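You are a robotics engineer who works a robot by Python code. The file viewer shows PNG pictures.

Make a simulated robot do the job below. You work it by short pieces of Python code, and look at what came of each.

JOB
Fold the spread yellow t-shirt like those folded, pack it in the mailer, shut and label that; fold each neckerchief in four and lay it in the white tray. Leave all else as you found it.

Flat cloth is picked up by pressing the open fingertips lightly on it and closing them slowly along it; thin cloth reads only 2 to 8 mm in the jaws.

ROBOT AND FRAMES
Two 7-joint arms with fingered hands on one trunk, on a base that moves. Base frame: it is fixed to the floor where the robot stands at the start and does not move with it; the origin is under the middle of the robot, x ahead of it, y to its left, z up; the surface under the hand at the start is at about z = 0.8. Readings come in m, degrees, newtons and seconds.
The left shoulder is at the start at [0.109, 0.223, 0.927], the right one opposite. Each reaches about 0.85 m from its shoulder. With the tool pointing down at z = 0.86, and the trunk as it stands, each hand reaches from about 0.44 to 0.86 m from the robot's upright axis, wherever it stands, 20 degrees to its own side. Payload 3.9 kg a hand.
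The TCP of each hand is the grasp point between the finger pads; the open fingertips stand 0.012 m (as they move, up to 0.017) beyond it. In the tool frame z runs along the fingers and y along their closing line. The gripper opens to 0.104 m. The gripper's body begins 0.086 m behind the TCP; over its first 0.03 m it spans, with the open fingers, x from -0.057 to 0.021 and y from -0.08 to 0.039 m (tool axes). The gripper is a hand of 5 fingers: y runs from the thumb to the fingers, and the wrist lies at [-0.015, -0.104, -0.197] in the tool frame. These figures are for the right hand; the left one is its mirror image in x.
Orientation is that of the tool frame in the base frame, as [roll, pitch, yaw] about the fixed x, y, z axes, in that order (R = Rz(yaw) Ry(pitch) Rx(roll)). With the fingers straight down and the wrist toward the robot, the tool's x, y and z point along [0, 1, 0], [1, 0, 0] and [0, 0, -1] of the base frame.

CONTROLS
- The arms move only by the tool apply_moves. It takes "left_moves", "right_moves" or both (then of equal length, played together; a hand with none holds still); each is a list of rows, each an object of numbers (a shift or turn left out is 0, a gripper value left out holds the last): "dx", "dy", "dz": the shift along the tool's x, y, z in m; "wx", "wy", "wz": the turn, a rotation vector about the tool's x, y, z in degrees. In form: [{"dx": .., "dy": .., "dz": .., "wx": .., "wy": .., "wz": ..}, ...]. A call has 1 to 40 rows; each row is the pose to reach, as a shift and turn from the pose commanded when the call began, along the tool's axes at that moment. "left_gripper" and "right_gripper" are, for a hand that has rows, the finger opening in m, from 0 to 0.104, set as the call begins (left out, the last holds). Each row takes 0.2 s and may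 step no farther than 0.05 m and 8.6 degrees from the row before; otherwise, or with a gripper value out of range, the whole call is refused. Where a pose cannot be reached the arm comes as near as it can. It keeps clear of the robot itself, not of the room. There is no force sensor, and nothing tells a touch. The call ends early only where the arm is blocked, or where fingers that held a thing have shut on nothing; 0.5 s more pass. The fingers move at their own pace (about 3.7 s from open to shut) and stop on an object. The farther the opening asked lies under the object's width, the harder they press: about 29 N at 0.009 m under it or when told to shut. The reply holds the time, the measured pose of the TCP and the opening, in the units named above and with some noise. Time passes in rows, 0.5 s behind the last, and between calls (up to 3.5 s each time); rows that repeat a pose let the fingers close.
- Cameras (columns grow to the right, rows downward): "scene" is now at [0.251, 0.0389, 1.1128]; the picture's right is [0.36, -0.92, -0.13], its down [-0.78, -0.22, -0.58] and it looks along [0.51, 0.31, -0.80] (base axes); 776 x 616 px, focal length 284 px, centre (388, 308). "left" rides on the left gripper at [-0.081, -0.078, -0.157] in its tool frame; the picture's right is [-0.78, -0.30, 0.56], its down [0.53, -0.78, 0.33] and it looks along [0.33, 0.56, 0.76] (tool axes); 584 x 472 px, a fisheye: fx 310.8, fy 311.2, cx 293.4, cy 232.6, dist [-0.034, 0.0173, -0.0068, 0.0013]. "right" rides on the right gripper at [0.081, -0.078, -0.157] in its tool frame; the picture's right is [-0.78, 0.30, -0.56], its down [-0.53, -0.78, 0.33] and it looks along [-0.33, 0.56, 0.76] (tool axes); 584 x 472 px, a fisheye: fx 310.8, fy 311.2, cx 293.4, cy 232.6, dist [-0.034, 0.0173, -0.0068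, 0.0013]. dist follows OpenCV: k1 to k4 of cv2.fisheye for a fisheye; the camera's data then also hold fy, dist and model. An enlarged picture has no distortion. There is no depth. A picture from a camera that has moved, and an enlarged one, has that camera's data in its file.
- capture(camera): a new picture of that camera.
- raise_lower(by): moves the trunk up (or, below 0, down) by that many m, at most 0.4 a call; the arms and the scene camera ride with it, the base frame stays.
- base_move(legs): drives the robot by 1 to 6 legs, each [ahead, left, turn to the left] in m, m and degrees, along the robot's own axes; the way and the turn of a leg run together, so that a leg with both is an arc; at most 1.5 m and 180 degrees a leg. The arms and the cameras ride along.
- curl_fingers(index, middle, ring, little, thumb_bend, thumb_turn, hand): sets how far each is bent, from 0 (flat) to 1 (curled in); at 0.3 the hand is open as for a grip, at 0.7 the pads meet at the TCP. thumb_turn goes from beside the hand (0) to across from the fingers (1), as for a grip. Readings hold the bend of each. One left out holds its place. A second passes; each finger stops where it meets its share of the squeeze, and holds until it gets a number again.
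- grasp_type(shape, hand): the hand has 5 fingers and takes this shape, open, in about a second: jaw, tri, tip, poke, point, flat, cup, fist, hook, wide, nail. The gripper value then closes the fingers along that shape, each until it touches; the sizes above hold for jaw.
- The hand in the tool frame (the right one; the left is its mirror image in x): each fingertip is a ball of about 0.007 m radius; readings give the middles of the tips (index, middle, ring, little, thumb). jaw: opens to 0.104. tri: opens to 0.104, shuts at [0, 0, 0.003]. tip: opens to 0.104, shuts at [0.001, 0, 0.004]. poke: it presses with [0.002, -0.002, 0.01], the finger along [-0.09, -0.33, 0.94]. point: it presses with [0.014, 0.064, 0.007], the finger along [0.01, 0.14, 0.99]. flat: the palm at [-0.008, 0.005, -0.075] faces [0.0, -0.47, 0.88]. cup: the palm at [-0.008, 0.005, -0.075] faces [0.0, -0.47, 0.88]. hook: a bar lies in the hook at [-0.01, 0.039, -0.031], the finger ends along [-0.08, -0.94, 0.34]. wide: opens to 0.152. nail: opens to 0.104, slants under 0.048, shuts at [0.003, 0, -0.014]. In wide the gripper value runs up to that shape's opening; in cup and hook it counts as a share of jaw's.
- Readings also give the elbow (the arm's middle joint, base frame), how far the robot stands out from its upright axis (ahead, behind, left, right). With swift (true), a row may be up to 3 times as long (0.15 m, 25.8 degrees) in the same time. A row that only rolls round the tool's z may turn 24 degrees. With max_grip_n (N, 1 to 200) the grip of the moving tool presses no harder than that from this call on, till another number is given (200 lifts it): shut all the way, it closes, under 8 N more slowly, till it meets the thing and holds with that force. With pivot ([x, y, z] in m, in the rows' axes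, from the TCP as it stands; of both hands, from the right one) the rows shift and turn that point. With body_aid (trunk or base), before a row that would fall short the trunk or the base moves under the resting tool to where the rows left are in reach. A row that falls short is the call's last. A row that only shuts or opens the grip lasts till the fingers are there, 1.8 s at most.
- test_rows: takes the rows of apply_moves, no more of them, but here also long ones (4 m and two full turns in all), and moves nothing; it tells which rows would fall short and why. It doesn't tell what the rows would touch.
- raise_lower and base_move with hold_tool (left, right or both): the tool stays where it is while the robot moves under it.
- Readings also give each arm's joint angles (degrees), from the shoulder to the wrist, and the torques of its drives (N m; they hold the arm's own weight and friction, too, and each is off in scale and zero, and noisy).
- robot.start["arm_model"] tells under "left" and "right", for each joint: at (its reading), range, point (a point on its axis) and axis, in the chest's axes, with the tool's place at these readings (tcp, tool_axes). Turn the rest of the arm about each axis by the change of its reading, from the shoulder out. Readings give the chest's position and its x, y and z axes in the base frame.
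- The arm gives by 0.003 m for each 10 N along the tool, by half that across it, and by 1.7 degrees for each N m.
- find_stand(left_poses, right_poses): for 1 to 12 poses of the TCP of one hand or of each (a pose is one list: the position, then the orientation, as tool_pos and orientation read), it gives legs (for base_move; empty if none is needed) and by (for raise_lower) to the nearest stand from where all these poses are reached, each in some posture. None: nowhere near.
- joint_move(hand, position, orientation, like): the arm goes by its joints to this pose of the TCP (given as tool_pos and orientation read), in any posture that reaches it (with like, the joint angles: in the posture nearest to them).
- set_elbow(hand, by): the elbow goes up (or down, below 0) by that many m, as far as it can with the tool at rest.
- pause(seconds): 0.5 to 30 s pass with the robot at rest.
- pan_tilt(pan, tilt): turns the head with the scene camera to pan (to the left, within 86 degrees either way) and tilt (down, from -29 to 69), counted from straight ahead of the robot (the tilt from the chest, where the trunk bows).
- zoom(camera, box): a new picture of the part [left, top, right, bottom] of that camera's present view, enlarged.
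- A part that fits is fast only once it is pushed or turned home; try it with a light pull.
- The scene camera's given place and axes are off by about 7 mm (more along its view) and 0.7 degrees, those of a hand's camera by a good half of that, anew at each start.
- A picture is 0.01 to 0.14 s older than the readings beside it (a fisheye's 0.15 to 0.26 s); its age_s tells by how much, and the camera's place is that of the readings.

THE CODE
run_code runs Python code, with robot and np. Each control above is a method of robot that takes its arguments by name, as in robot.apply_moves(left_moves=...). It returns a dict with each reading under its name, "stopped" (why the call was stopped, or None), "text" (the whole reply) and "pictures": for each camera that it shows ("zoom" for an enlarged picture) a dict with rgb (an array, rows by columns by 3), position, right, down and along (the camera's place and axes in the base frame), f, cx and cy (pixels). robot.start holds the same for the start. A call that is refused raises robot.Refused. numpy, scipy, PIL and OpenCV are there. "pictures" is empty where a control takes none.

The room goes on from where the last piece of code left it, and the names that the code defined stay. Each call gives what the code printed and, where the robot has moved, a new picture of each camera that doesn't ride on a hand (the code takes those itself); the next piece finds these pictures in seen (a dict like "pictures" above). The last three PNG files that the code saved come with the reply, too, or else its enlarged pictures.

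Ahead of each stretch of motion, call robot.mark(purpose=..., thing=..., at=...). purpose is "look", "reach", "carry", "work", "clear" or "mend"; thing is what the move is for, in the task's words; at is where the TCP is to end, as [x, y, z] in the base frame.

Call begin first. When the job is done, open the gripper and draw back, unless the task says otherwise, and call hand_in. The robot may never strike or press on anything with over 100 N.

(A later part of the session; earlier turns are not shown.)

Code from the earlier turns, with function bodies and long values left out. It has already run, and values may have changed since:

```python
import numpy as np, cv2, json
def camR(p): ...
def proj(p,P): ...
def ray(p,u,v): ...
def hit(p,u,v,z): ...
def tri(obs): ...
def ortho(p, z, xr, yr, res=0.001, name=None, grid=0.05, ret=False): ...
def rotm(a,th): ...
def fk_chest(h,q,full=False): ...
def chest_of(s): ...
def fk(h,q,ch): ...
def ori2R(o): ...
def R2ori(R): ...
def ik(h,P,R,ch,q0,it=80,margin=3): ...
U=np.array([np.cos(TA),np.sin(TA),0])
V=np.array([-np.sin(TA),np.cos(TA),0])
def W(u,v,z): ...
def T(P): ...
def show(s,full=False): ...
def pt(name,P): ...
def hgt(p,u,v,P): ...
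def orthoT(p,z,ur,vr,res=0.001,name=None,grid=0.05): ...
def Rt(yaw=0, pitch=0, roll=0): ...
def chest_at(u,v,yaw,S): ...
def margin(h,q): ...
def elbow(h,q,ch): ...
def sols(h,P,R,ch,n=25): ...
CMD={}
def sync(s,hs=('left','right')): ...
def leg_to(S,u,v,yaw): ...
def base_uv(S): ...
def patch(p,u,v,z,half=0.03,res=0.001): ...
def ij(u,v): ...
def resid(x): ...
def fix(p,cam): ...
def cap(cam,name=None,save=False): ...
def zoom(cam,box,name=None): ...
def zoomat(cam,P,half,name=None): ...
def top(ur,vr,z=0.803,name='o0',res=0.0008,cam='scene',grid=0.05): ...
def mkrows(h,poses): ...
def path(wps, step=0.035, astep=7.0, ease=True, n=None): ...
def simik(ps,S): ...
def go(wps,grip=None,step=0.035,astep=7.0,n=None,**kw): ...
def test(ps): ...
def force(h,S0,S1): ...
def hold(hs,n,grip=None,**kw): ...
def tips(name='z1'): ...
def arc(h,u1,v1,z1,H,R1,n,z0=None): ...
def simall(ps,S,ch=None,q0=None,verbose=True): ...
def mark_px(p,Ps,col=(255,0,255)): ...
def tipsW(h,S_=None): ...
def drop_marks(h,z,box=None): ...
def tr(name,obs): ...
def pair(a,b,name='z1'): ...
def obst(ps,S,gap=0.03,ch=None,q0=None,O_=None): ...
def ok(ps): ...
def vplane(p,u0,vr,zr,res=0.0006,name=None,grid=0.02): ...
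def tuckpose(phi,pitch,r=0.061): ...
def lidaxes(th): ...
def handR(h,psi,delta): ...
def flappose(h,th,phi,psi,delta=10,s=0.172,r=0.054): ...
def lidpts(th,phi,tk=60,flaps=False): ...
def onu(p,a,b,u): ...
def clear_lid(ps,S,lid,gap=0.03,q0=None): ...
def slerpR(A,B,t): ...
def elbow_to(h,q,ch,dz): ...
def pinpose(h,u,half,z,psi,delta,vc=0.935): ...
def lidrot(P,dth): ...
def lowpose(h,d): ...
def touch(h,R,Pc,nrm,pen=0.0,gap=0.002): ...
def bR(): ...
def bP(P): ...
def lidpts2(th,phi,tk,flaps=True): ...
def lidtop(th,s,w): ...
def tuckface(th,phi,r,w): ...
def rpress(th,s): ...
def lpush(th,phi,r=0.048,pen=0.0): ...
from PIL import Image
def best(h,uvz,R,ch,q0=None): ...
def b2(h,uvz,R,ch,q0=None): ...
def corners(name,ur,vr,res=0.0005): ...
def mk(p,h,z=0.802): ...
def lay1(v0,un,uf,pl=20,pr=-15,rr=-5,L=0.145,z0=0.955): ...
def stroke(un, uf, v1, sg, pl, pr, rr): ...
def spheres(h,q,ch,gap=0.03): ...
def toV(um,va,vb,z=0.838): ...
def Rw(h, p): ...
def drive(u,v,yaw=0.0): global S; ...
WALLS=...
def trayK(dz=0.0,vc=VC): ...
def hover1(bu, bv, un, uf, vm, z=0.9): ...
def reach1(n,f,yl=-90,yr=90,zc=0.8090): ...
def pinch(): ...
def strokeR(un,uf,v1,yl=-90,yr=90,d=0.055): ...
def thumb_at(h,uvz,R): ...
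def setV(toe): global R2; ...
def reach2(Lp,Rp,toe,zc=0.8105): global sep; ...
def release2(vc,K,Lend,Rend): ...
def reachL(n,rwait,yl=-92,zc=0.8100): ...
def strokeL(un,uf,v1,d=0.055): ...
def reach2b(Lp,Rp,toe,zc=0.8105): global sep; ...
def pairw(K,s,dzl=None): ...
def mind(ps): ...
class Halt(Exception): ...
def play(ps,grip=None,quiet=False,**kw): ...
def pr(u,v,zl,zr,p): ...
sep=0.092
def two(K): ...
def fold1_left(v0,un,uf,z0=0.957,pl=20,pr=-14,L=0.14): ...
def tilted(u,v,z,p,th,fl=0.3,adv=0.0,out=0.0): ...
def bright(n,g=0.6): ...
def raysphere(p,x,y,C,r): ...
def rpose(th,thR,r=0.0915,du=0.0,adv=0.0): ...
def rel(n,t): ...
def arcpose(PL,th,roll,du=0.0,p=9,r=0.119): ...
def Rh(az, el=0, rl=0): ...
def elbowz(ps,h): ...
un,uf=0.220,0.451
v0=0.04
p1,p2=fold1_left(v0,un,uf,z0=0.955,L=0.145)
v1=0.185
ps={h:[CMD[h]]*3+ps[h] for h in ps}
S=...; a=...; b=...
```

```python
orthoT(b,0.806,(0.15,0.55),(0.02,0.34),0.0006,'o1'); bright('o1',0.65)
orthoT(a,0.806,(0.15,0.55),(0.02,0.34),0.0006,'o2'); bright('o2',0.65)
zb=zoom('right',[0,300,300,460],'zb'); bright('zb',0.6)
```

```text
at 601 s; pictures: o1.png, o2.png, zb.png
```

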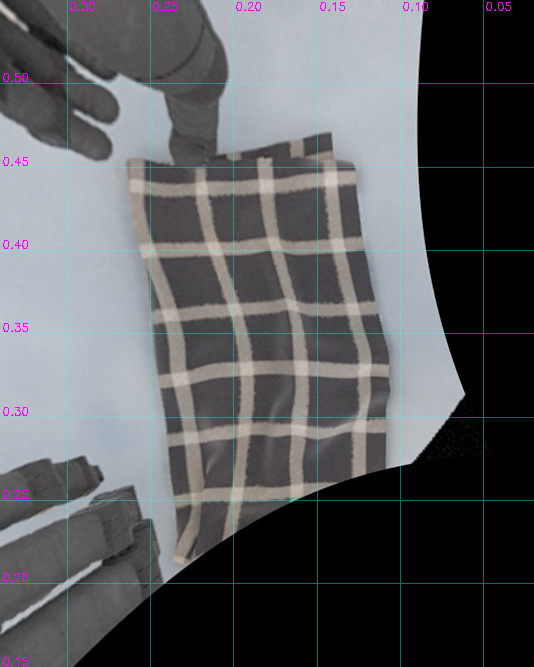

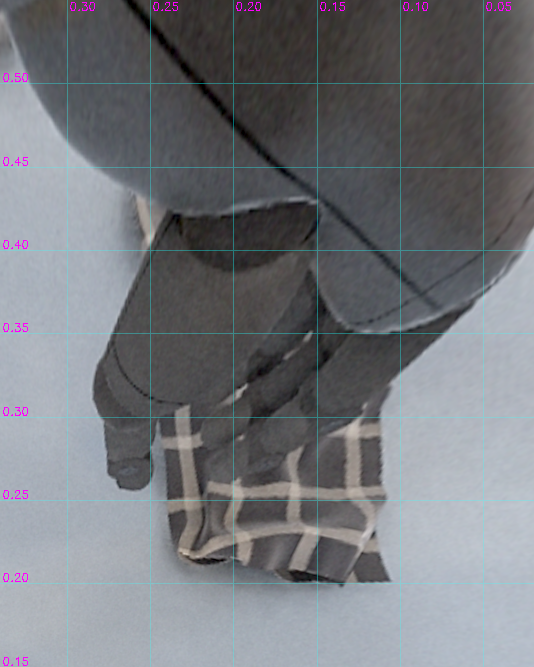

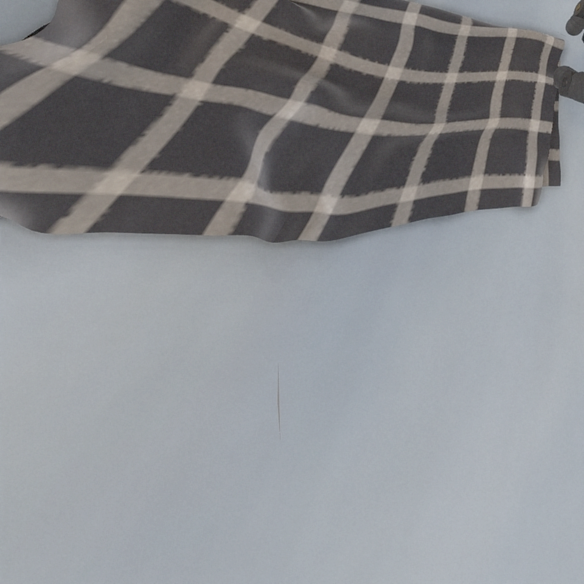

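```python
Lp,Rp=(0.328,0.2255),(0.332,0.1385)
ps=reach2b(Lp,Rp,18.5,zc=0.8102)
q=simall(ps,S); print(mind(ps),min(elbowz(ps,'right')),min(elbowz(ps,'left'))); obst(ps,S,0.058,O_=WALLS)
if ok(ps) and mind(ps).min()>=-0.011 and min(elbowz(ps,'right')+elbowz(ps,'left'))>0.90:
    robot.mark(purpose='reach',thing='black neckerchief',at=W(*Rp,0.8102).tolist())
    S=play(ps,{'left':0.056,'right':0.056})
    for h in ps: print(h,np.round(T(tipsW(h)),4).tolist())
    top((0.15,0.55),(0.02,0.34),0.805,'o0',0.0006); bright('o0',0.7); a=cap('left','hl'); b=cap('right','hr'); Image.fromarray(np.hstack([mk(a,'left'),mk(b,'right')])).save('z2.png'); bright('z2',0.7)
```

```text
sep 0.0871 angle 2.6
n 12 margin {'left': 22, 'right': 31} err {'left': np.float64(0.0002), 'right': np.float64(0.0)} dist (np.float64(-0.006), 11, (np.int64(15), np.int64(15))) {'left': [68.0, 47.0, -70.0, 120.0, 44.0, -65.0, 60.0], 'right': [82.0, 32.0, -87.0, 112.0, 43.0, -63.0, 70.0]}
[ 0.093  0.093  0.092  0.096  0.1    0.092  0.079  0.071  0.06   0.027
 -0.006 -0.006] 0.997 0.962
left {}
right {}
left uvz [0.3279 0.2265 0.8147] err mm [-0.1  1.   4.5] gap 0.0555 q [ 68.  46. -69. 120.  44. -66.  59.]
right uvz [0.3324 0.1396 0.8145] err mm [0.4 1.1 4.3] gap 0.0552 q [ 82.  32. -85. 112.  44. -63.  69.]
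left [[0.3592, 0.2105, 0.8136], [0.3644, 0.226, 0.8106], [0.37, 0.2425, 0.8119], [0.3764, 0.2592, 0.8198], [0.2937, 0.2345, 0.8094]]
right [[0.3628, 0.158, 0.8138], [0.3685, 0.1428, 0.8104], [0.3751, 0.1278, 0.8119], [0.383, 0.1114, 0.8207], [0.2987, 0.1274, 0.8098]]
at 604 s; pictures: scene, o0.png, z2.png
```

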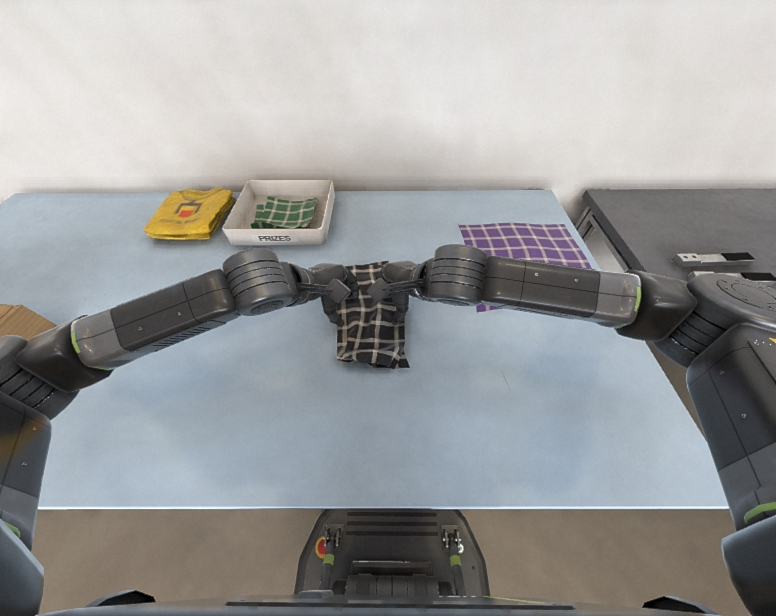

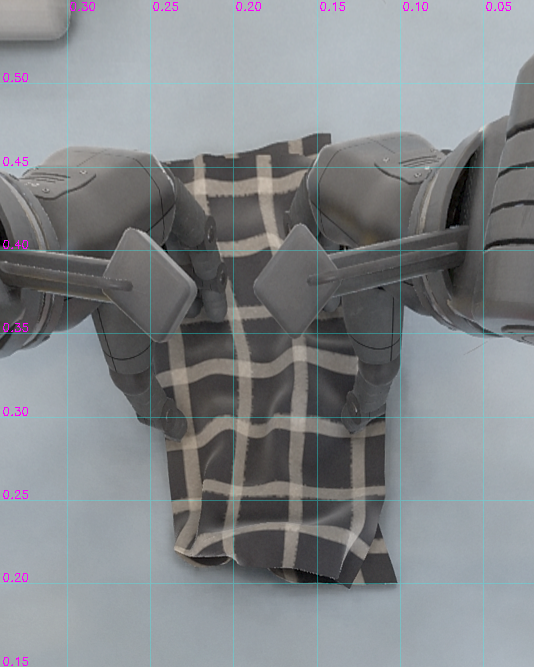

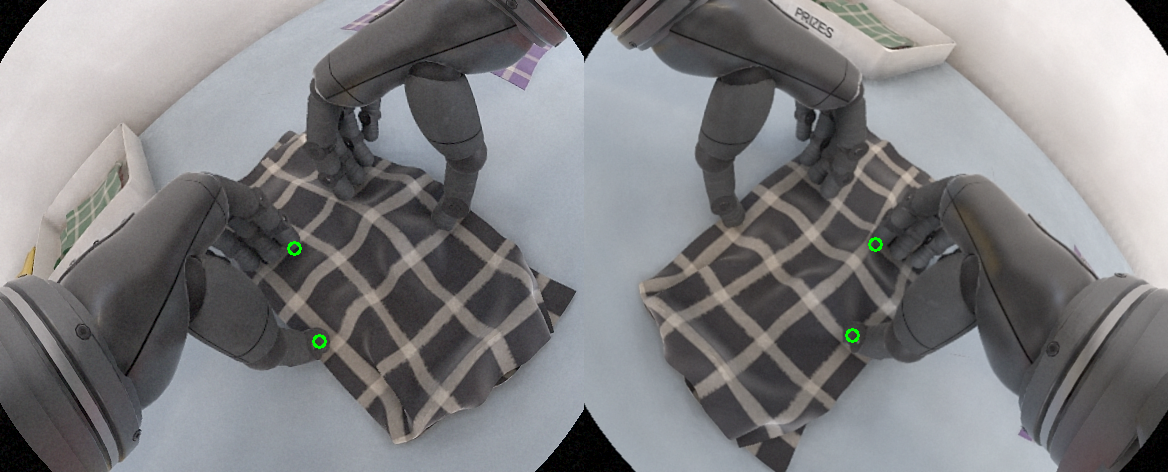

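```python
robot.mark(purpose='work',thing='black neckerchief',at=W(*Rp,0.8102).tolist())
S=hold(['left','right'],1,{'left':0.0,'right':0.0},max_grip_n=7)
print(S['clock'],S['left_fingertips'],S['right_fingertips']); tips('z1'); bright('z1',0.7)
top((0.15,0.55),(0.02,0.34),0.805,'o0',0.0006); bright('o0',0.7)
a=cap('left','hl'); b=cap('right','hr'); pair(a,b,'z2'); bright('z2',0.7)
```

```text
left uvz [0.3288 0.2247 0.8138] err mm [ 0.8 -0.8  3.6] gap 0.0 q [ 68.  46. -69. 120.  44. -66.  60.]
right uvz [0.3326 0.1411 0.8145] err mm [0.6 2.6 4.3] gap 0.0 q [ 81.  32. -85. 112.  43. -63.  70.]
606.5 [[-0.0074, 0.0022, 0.0038], [0.0107, 0.0039, 0.002], [0.0273, 0.0003, 0.0002], [0.0432, 0.0016, -0.012], [-0.0016, -0.0119, 0.0032]] [[0.0063, 0.0021, 0.0041], [-0.011, 0.0042, 0.0039], [-0.0273, -0.0003, -0.0003], [-0.0437, 0.0007, -0.0126], [0.0001, -0.011, 0.0042]]
at 610 s; pictures: scene, z1.png, o0.png, z2.png
```

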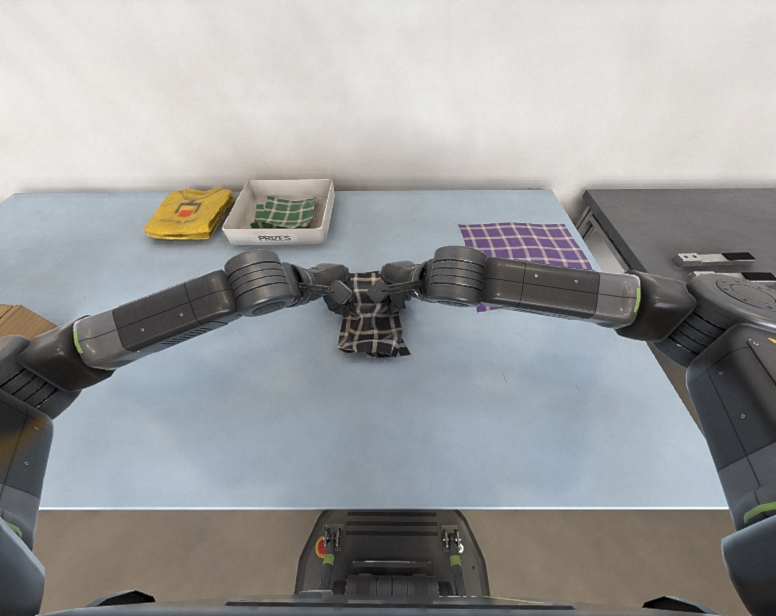

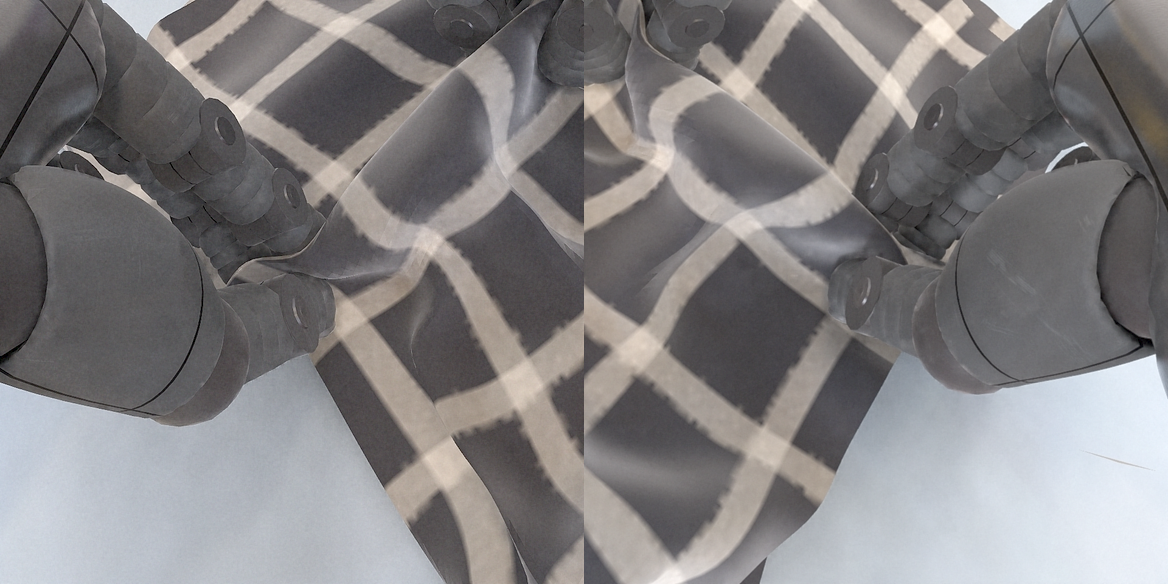

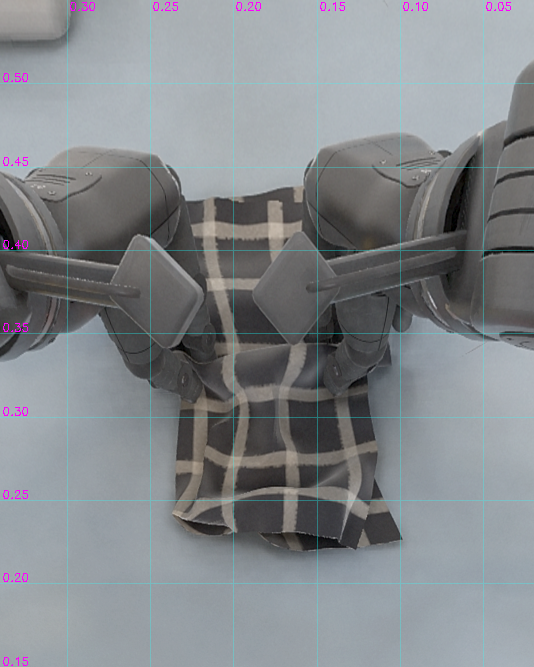

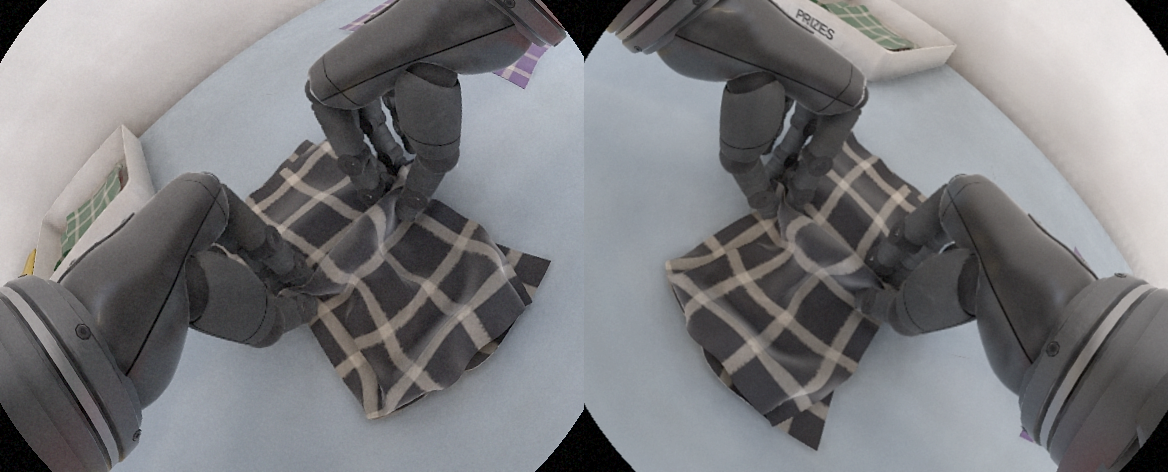

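```python
ps=path({h:[(CMD[h][0]+np.array([0,0,0.072]),CMD[h][1])] for h in ('left','right')},step=0.02)
robot.mark(purpose='work',thing='black neckerchief',at=ps['right'][-1][0].tolist())
S=play(ps,{'left':0.0,'right':0.0},max_grip_n=11)
top((0.15,0.55),(0.02,0.34),0.805,'o0',0.0006); bright('o0',0.7)
za=zoom('left',[250,130,530,410],'za'); zb=zoom('right',[50,130,330,410],'zb'); pair(za,zb,'z1'); bright('z1',0.65)
```

```text
left uvz [0.3278 0.226  0.882 ] err mm [-0.2  0.5 -0.2] gap 0.0 q [ 76.  46. -66. 122.  54. -73.  59.]
right uvz [0.3316 0.1395 0.8822] err mm [-0.4  1.   0. ] gap 0.0 q [ 89.  32. -81. 114.  53. -68.  68.]
at 611 s; pictures: scene, za.png, zb.png, z1.png
```

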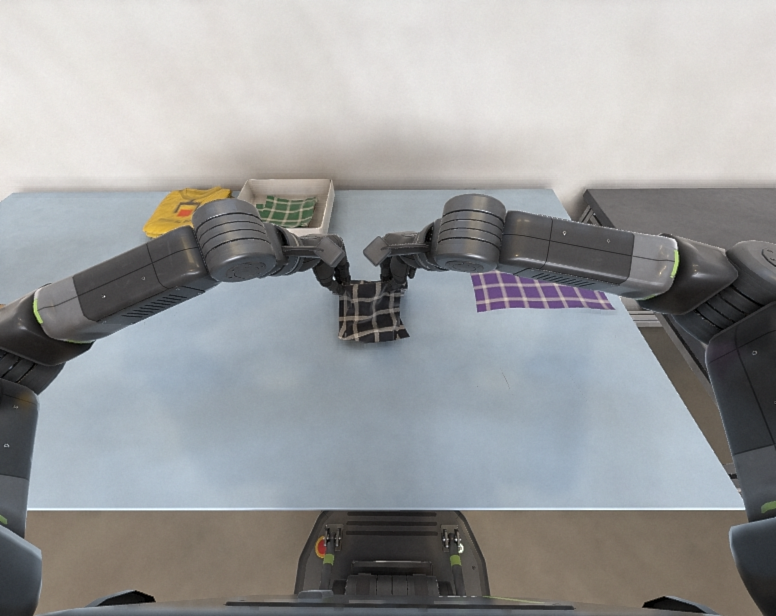

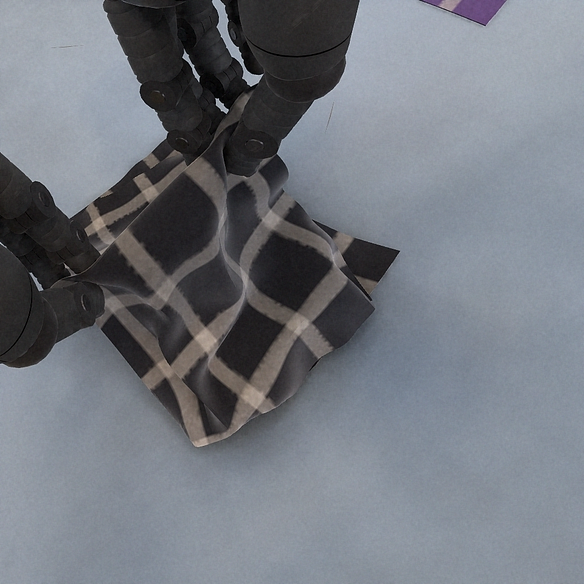

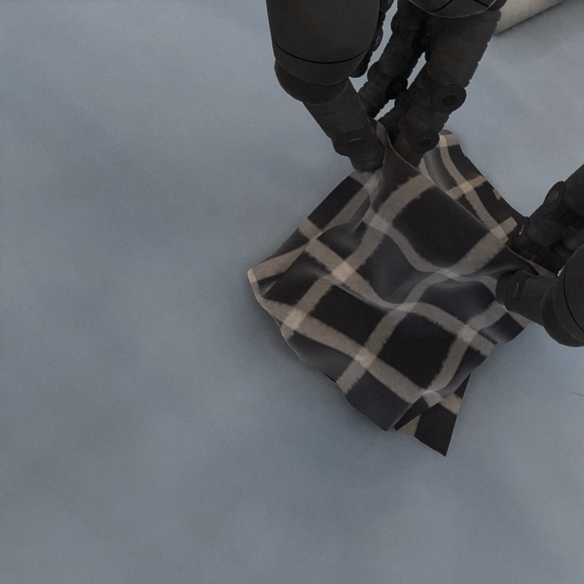

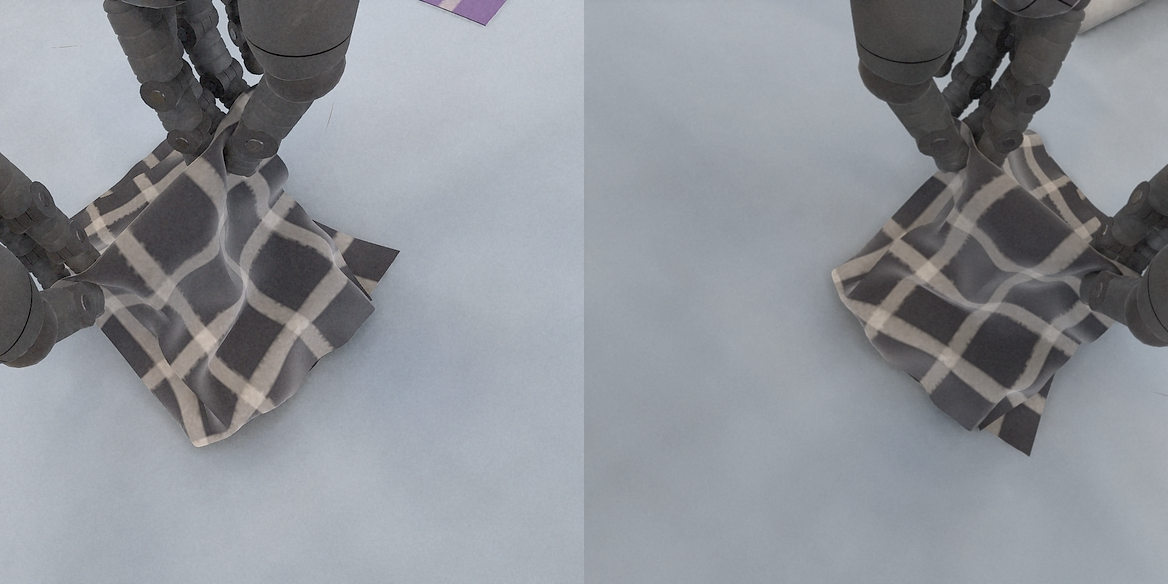

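```python
ps=path(pairw([(0.34,0.172,0.935,1),(0.36,0.15,1.005,4)],sep),step=0.024)
simall(ps,S); print(mind(ps).min(),min(elbowz(ps,'right')),elbowz(ps,'left')[-1]); obst(ps,S,0.0,O_=WALLS)
if ok(ps):
    robot.mark(purpose='work',thing='black neckerchief',at=ps['right'][-1][0].tolist())
    S=play(ps)
    za=zoom('left',[270,180,490,400],'za'); zb=zoom('right',[90,170,310,390],'zb'); pair(za,zb,'z1'); bright('z1',0.65); z3=zoom('scene',[300,160,450,330],'z3'); bright('z3',0.65)
    print(T(S['left_elbow']),T(S['right_elbow']))
```

```text
n 7 margin {'left': 23, 'right': 30} err {'left': np.float64(0.0002), 'right': np.float64(0.0002)} dist (np.float64(-0.006), 6, (np.int64(15), np.int64(15))) {'left': [91.0, 37.0, -61.0, 112.0, 64.0, -81.0, 54.0], 'right': [101.0, 34.0, -74.0, 110.0, 66.0, -75.0, 62.0]}
-0.006 1.039 1.053
left {}
right {}
left uvz [0.3602 0.1937 1.0052] err mm [0.2 0.1 0.2] gap 0.0 q [ 91.  37. -61. 112.  64. -81.  54.]
right uvz [0.36   0.1074 1.005 ] err mm [0.  0.9 0. ] gap 0.0 q [101.  34. -73. 110.  66. -75.  62.]
[0.16199394 0.53911892 1.054     ] [ 0.17167491 -0.25784487  1.095     ]
at 614 s; pictures: scene, zb.png, z1.png, z3.png
```

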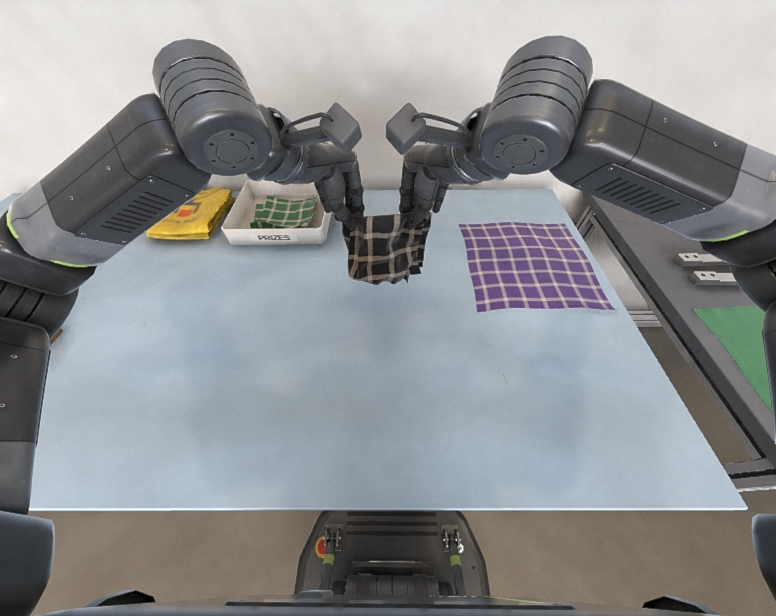

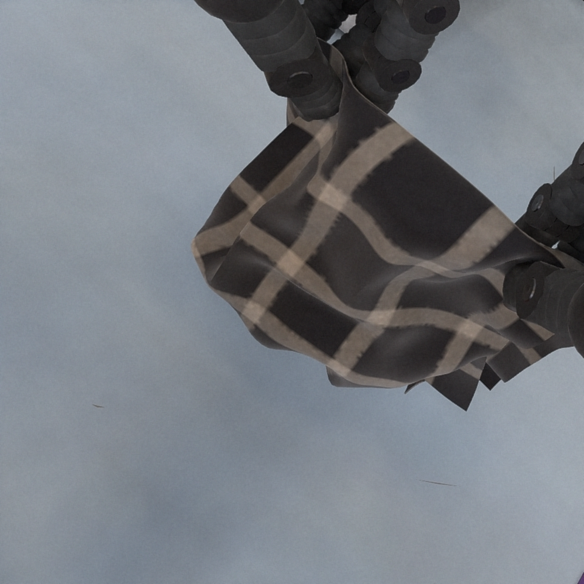

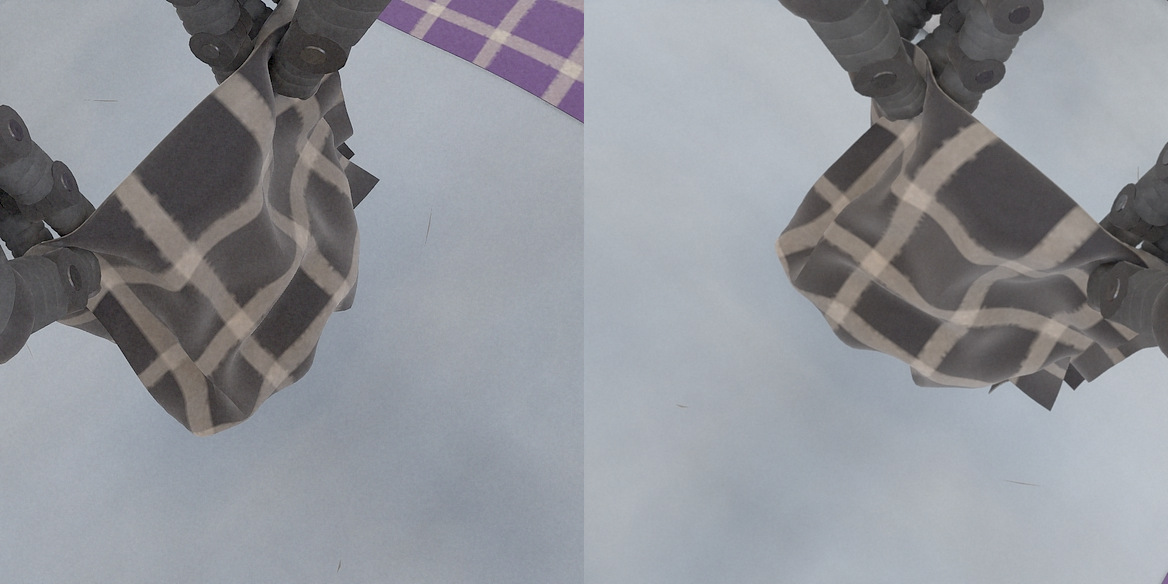

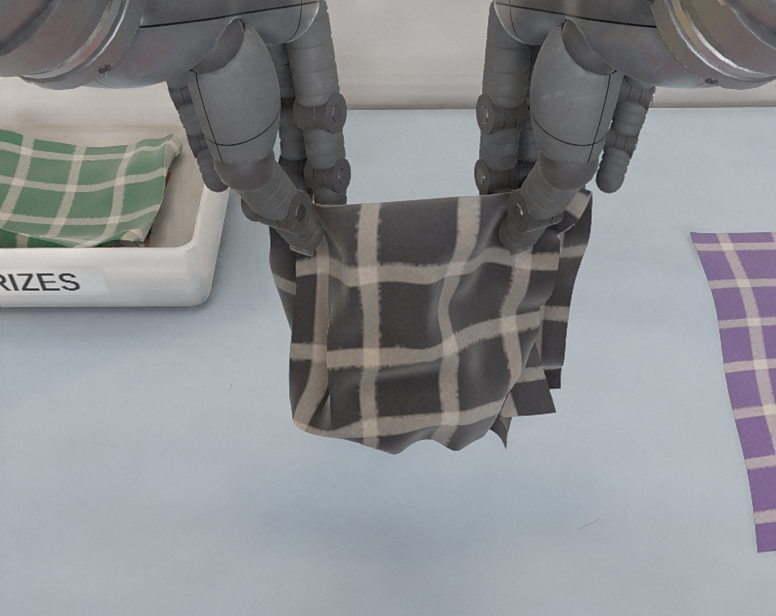

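```python
print(S['clock'],base_uv(S),T(S['left_tool_pos']),T(S['right_tool_pos']),sep)
def shifted_ch(du,dv):
    ch=chest_of(S); return (ch[0]+du*U+dv*V,ch[1])
bu,bv,_=base_uv(S); du,dv=-0.135-bu,0.405-bv; ch2=shifted_ch(du,dv)
old=dict(CMD)
for h in CMD: CMD[h]=(CMD[h][0]+du*U+dv*V,CMD[h][1])
vc=0.415
K=[(0.54,vc,1.012,19),(0.655,vc,1.0,31),(0.705,vc,0.975,37),(0.703,vc,0.952,36),(0.675,vc,0.918,29),(0.642,vc,0.887,19),(0.61,vc,0.86,9),(0.585,vc,0.87,-4),(0.575,vc,0.895,-2)]
ps=path(pairw(K,sep),step=0.028); CMD.update(old)
for h in ps:
    q=np.array(S[h+'_joint angles']); out=[]
    for P,R in ps[h]:
        q,e=ik(h,P,R,ch2,q); c,r=spheres(h,q,ch2); out.append(np.round(T(c[25]),2).tolist())
    print(h,out[::3],out[-1])
obst(ps,S,0.0,ch=ch2,O_=WALLS)
```

```text
613.3 [-0.1614  0.134   0.    ] [0.3601548  0.19366507 1.0052    ] [0.36004521 0.10735518 1.005     ] 0.08709190547921201
left [[0.19, 0.81, 1.05], [0.2, 0.78, 1.05], [0.22, 0.75, 1.04], [0.23, 0.71, 1.04], [0.24, 0.66, 1.02], [0.23, 0.69, 1.0], [0.23, 0.69, 1.02]] [0.23, 0.7, 1.03]
right [[0.2, 0.01, 1.09], [0.21, 0.03, 1.09], [0.22, 0.06, 1.08], [0.24, 0.11, 1.06], [0.24, 0.16, 1.04], [0.24, 0.12, 1.03], [0.24, 0.13, 1.04]] [0.24, 0.11, 1.05]
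left {'front': (0.039, 19, 4), 'left': (0.033, 17, 3)}
right {'front': (0.039, 19, 4), 'right': (0.027, 17, 3)}
at 614 s; pictures: none, as the robot has not moved
```

```python
robot.mark(purpose='carry',thing='black neckerchief',at=W(0.705,0.3715,0.965).tolist())
drive(-0.135,0.405)
vc=0.417
ps=path(pairw([(0.54,vc,1.005,19),(0.655,vc,0.988,31),(0.705,vc,0.965,37)],sep),step=0.028)
simall(ps,S); print(mind(ps).min(),min(elbowz(ps,'left'))); obst(ps,S,0.0,O_=WALLS)
if ok(ps) and min(elbowz(ps,'left'))>0.995:
    S=play(ps)
    za=zoom('left',[230,150,520,440],'za'); zb=zoom('right',[60,150,350,440],'zb'); pair(za,zb,'z1'); bright('z1',0.7); z3=zoom('scene',[310,110,450,270],'z3'); bright('z3',0.7)
    print(T(S['left_elbow']),T(S['right_elbow']))
```

```text
None [-0.136  0.394 -0.1  ] -0.1 616.8
left [0.3863 0.4567 1.0048] 0.0
right [0.3867 0.3704 1.005 ] 0.0
n 13 margin {'left': 34, 'right': 28} err {'left': np.float64(0.0002), 'right': np.float64(0.0003)} dist (np.float64(-0.007), 0, (np.int64(15), np.int64(15))) {'left': [88.0, 11.0, -66.0, 40.0, 55.0, -22.0, 9.0], 'right': [93.0, 5.0, -79.0, 35.0, 55.0, -18.0, 22.0]}
-0.007 1.029
left {}
right {}
left uvz [0.7053 0.4599 0.9658] err mm [ 0.3 -0.7  0.8] gap 0.0 q [ 88.  11. -65.  41.  53. -23.  10.]
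right uvz [0.7051 0.373  0.9652] err mm [ 0.1 -0.4  0.2] gap 0.0 q [ 92.   6. -78.  37.  51. -19.  25.]
[0.23795759 0.66335468 1.028     ] [0.24361961 0.15406406 1.049     ]
at 622 s; pictures: scene, zb.png, z1.png, z3.png
```

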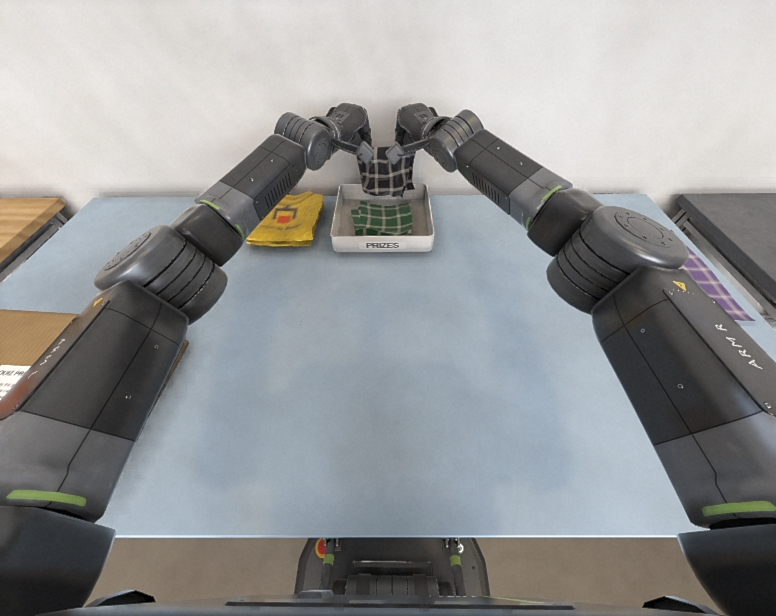

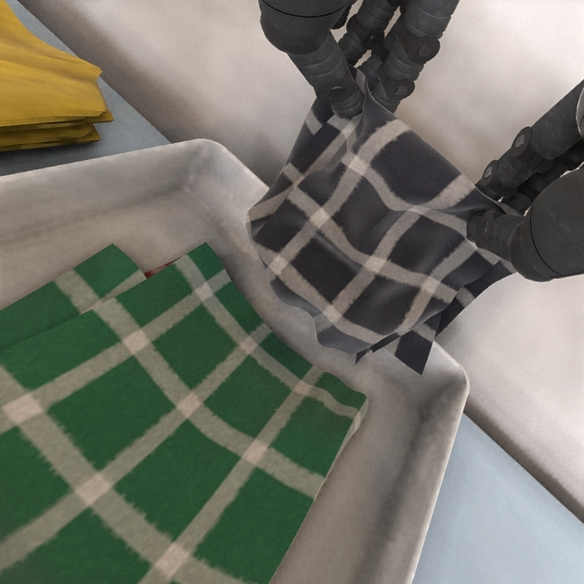

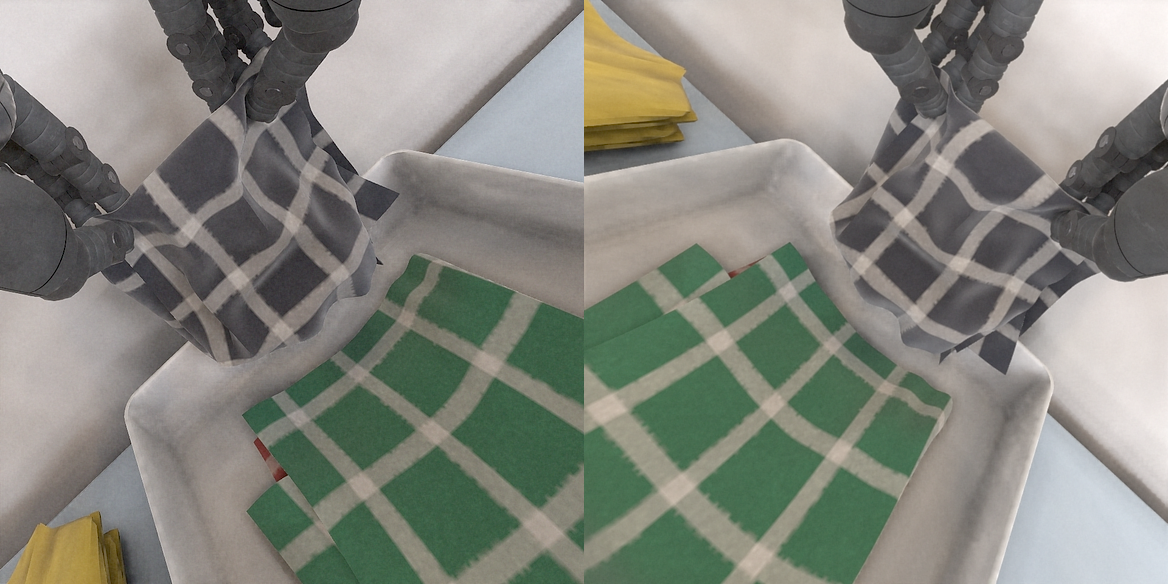

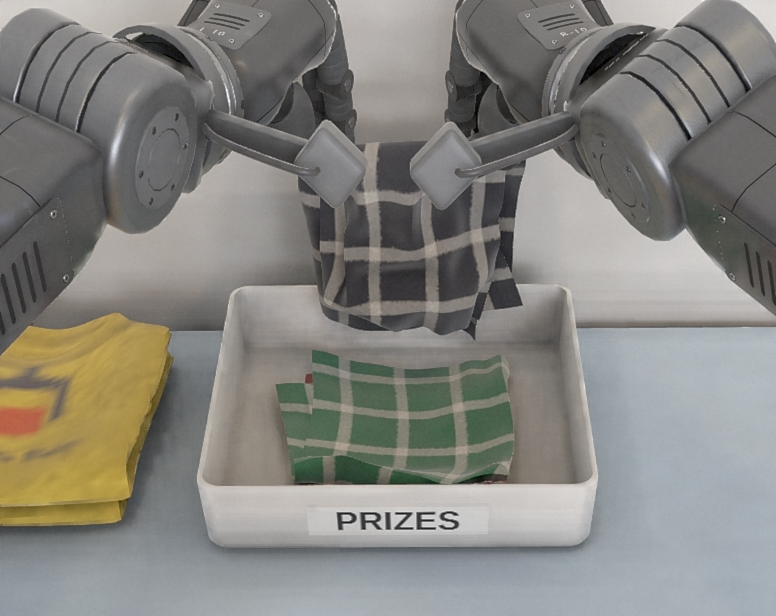

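```python
tr('near-left',[(za,222,360),(zb,247,213),(z3,321,300)])
tr('inner near corner',[(za,399,192),(zb,422,374),(z3,522,306)])
tr('outer near corner',[(za,381,262),(zb,356,366),(z3,474,341)])
tr('green far-right',[(za,414,254),(zb,367,395),(z3,507,356)])
tr('green far-left',[(za,243,413),(zb,206,243),(z3,313,351)])
tr('green x',[(za,430,430),(zb,190,405),(z3,403,413)])
```

```text
near-left [0.7036 0.4693 0.8632] [0.0026 0.0001 0.0027]
inner near corner [0.7131 0.3345 0.8541] [0.0004 0.0012 0.0014]
outer near corner [0.7132 0.3658 0.8271] [0.0006 0.0013 0.0017]
green far-right [0.7194 0.3445 0.8096] [0.0007 0.0015 0.0016]
green far-left [0.7108 0.481  0.8203] [0.0008 0.0002 0.0006]
green x [0.6545 0.4164 0.8089] [0.0005 0.0011 0.0006]
at 622 s; pictures: none, as the robot has not moved
```

```python
vc=0.421
ps=path(pairw([(0.700,vc-0.002,0.940,36),(0.674,vc,0.911,30),(0.641,vc,0.881,20),(0.604,vc,0.850,9)],sep),step=0.018)
simall(ps,S); print(mind(ps).min(),min(elbowz(ps,'left'))); obst(ps,S,0.0,O_=WALLS)
if ok(ps) and min(elbowz(ps,'left'))>0.98:
    robot.mark(purpose='carry',thing='black neckerchief',at=ps['right'][-1][0].tolist())
    S=play(ps)
    za=zoom('left',[180,60,500,380],'za'); zb=zoom('right',[80,60,400,380],'zb'); pair(za,zb,'z1'); bright('z1',0.7); z3=zoom('scene',[320,160,450,270],'z3'); bright('z3',0.7)
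    print(T(S['left_elbow']),T(S['right_elbow']))
```

```text
n 10 margin {'left': 34, 'right': 29} err {'left': np.float64(0.0002), 'right': np.float64(0.0002)} dist (np.float64(-0.006), 9, (np.int64(15), np.int64(15))) {'left': [81.0, 19.0, -66.0, 58.0, 59.0, -47.0, 20.0], 'right': [87.0, 13.0, -78.0, 54.0, 62.0, -43.0, 29.0]}
-0.006 0.991
left {'front': (0.038, 9, 6), 'left': (0.023, 9, 3), 'stack': (0.047, 9, 3)}
right {'front': (0.038, 9, 6), 'right': (0.028, 9, 3)}
left uvz [0.6045 0.4638 0.8509] err mm [ 0.5 -0.8  0.9] gap 0.0 q [ 81.  19. -66.  58.  60. -47.  20.]
right uvz [0.6043 0.3771 0.8502] err mm [ 0.3 -0.4  0.2] gap 0.0 q [ 87.  14. -78.  55.  62. -43.  29.]
[0.22133981 0.70826403 0.993     ] [0.23437023 0.1119636  1.018     ]
at 627 s; pictures: scene, zb.png, z1.png, z3.png
```

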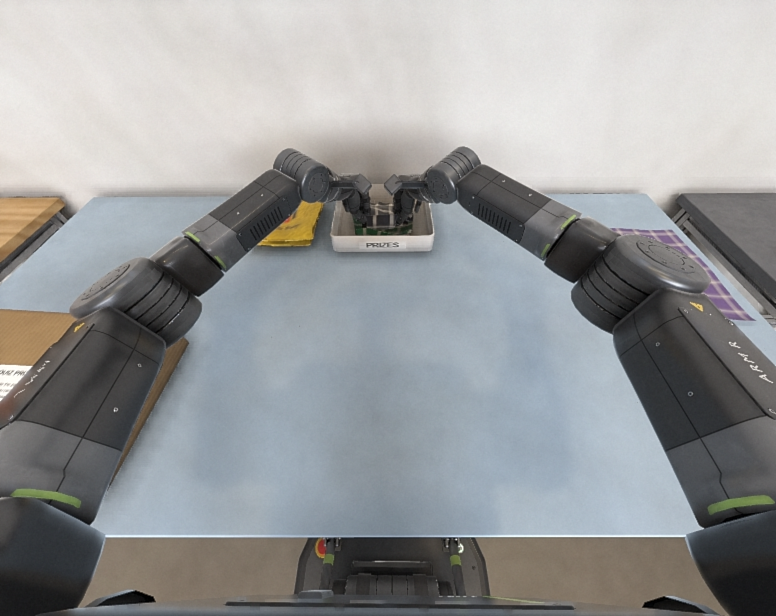

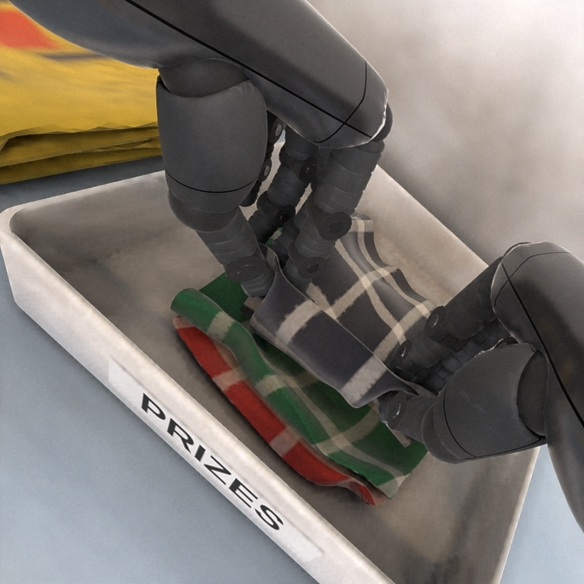

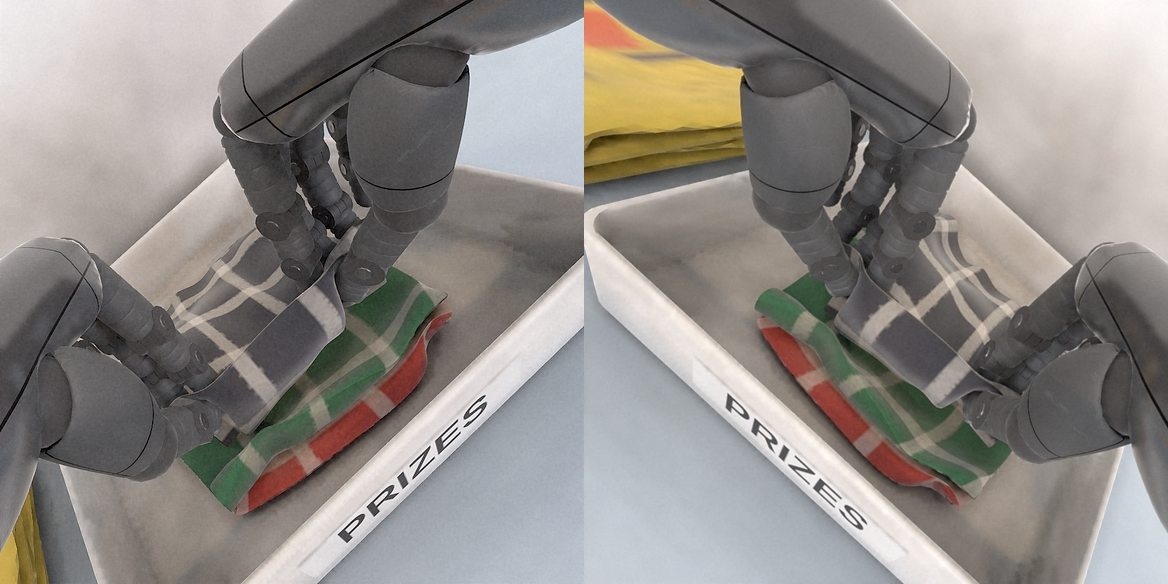

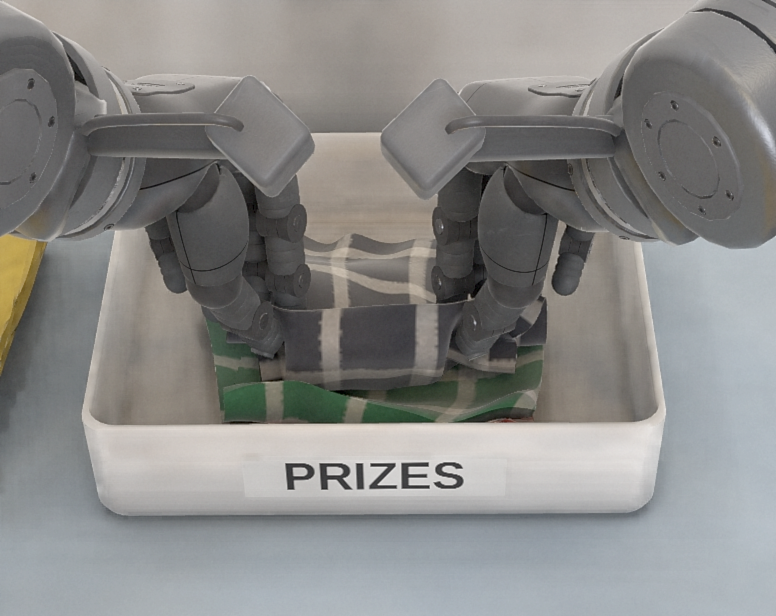

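```python
ps=release2(vc,[(0.594,vc,0.850,3),(0.581,vc,0.852,-3),(0.569,vc,0.863,-5),(0.563,vc,0.892,-2)],(0.49,vc+0.10,0.95),(0.50,vc-0.10,0.95))
simall(ps,S); print(mind(ps).min(),elbowz(ps,'left')); obst(ps,S,0.016,O_=WALLS)
if ok(ps) and min(elbowz(ps,'left'))>0.98:
    robot.mark(purpose='clear',thing='black neckerchief',at=ps['right'][-1][0].tolist())
    S=play(ps,{'left':0.016,'right':0.016})
    za=zoom('left',[250,0,500,250],'za'); zb=zoom('right',[80,0,330,250],'zb'); pair(za,zb,'z1'); bright('z1',0.7); z3=zoom('scene',[320,165,450,265],'z3'); bright('z3',0.7)
    print(T(S['left_elbow']),T(S['right_elbow']))
```

```text
n 15 margin {'left': 40, 'right': 34} err {'left': np.float64(0.0003), 'right': np.float64(0.0003)} dist (np.float64(-0.006), 9, (np.int64(15), np.int64(15))) {'left': [90.0, 35.0, -64.0, 84.0, 72.0, -74.0, 22.0], 'right': [97.0, 28.0, -75.0, 79.0, 75.0, -68.0, 28.0]}
-0.006 [0.992, 0.992, 0.992, 0.997, 1.005, 1.009, 1.013, 1.015, 1.018, 1.021, 1.023, 1.028, 1.034, 1.04, 1.043]
left {'front': (0.014, 6, 4), 'left': (0.025, 4, 3), 'stack': (0.048, 4, 8)}
right {'front': (0.014, 6, 4), 'right': (0.03, 4, 3)}
left uvz [0.49   0.5212 0.9507] err mm [-0.   0.2  0.7] gap 0.0177 q [ 90.  34. -64.  84.  72. -74.  22.]
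right uvz [0.4997 0.3206 0.9495] err mm [-0.3 -0.4 -0.5] gap 0.0152 q [ 97.  29. -76.  80.  75. -67.  29.]
[0.19569297 0.78786453 1.043     ] [0.21206045 0.02933628 1.077     ]
at 634 s; pictures: scene, zb.png, z1.png, z3.png
```

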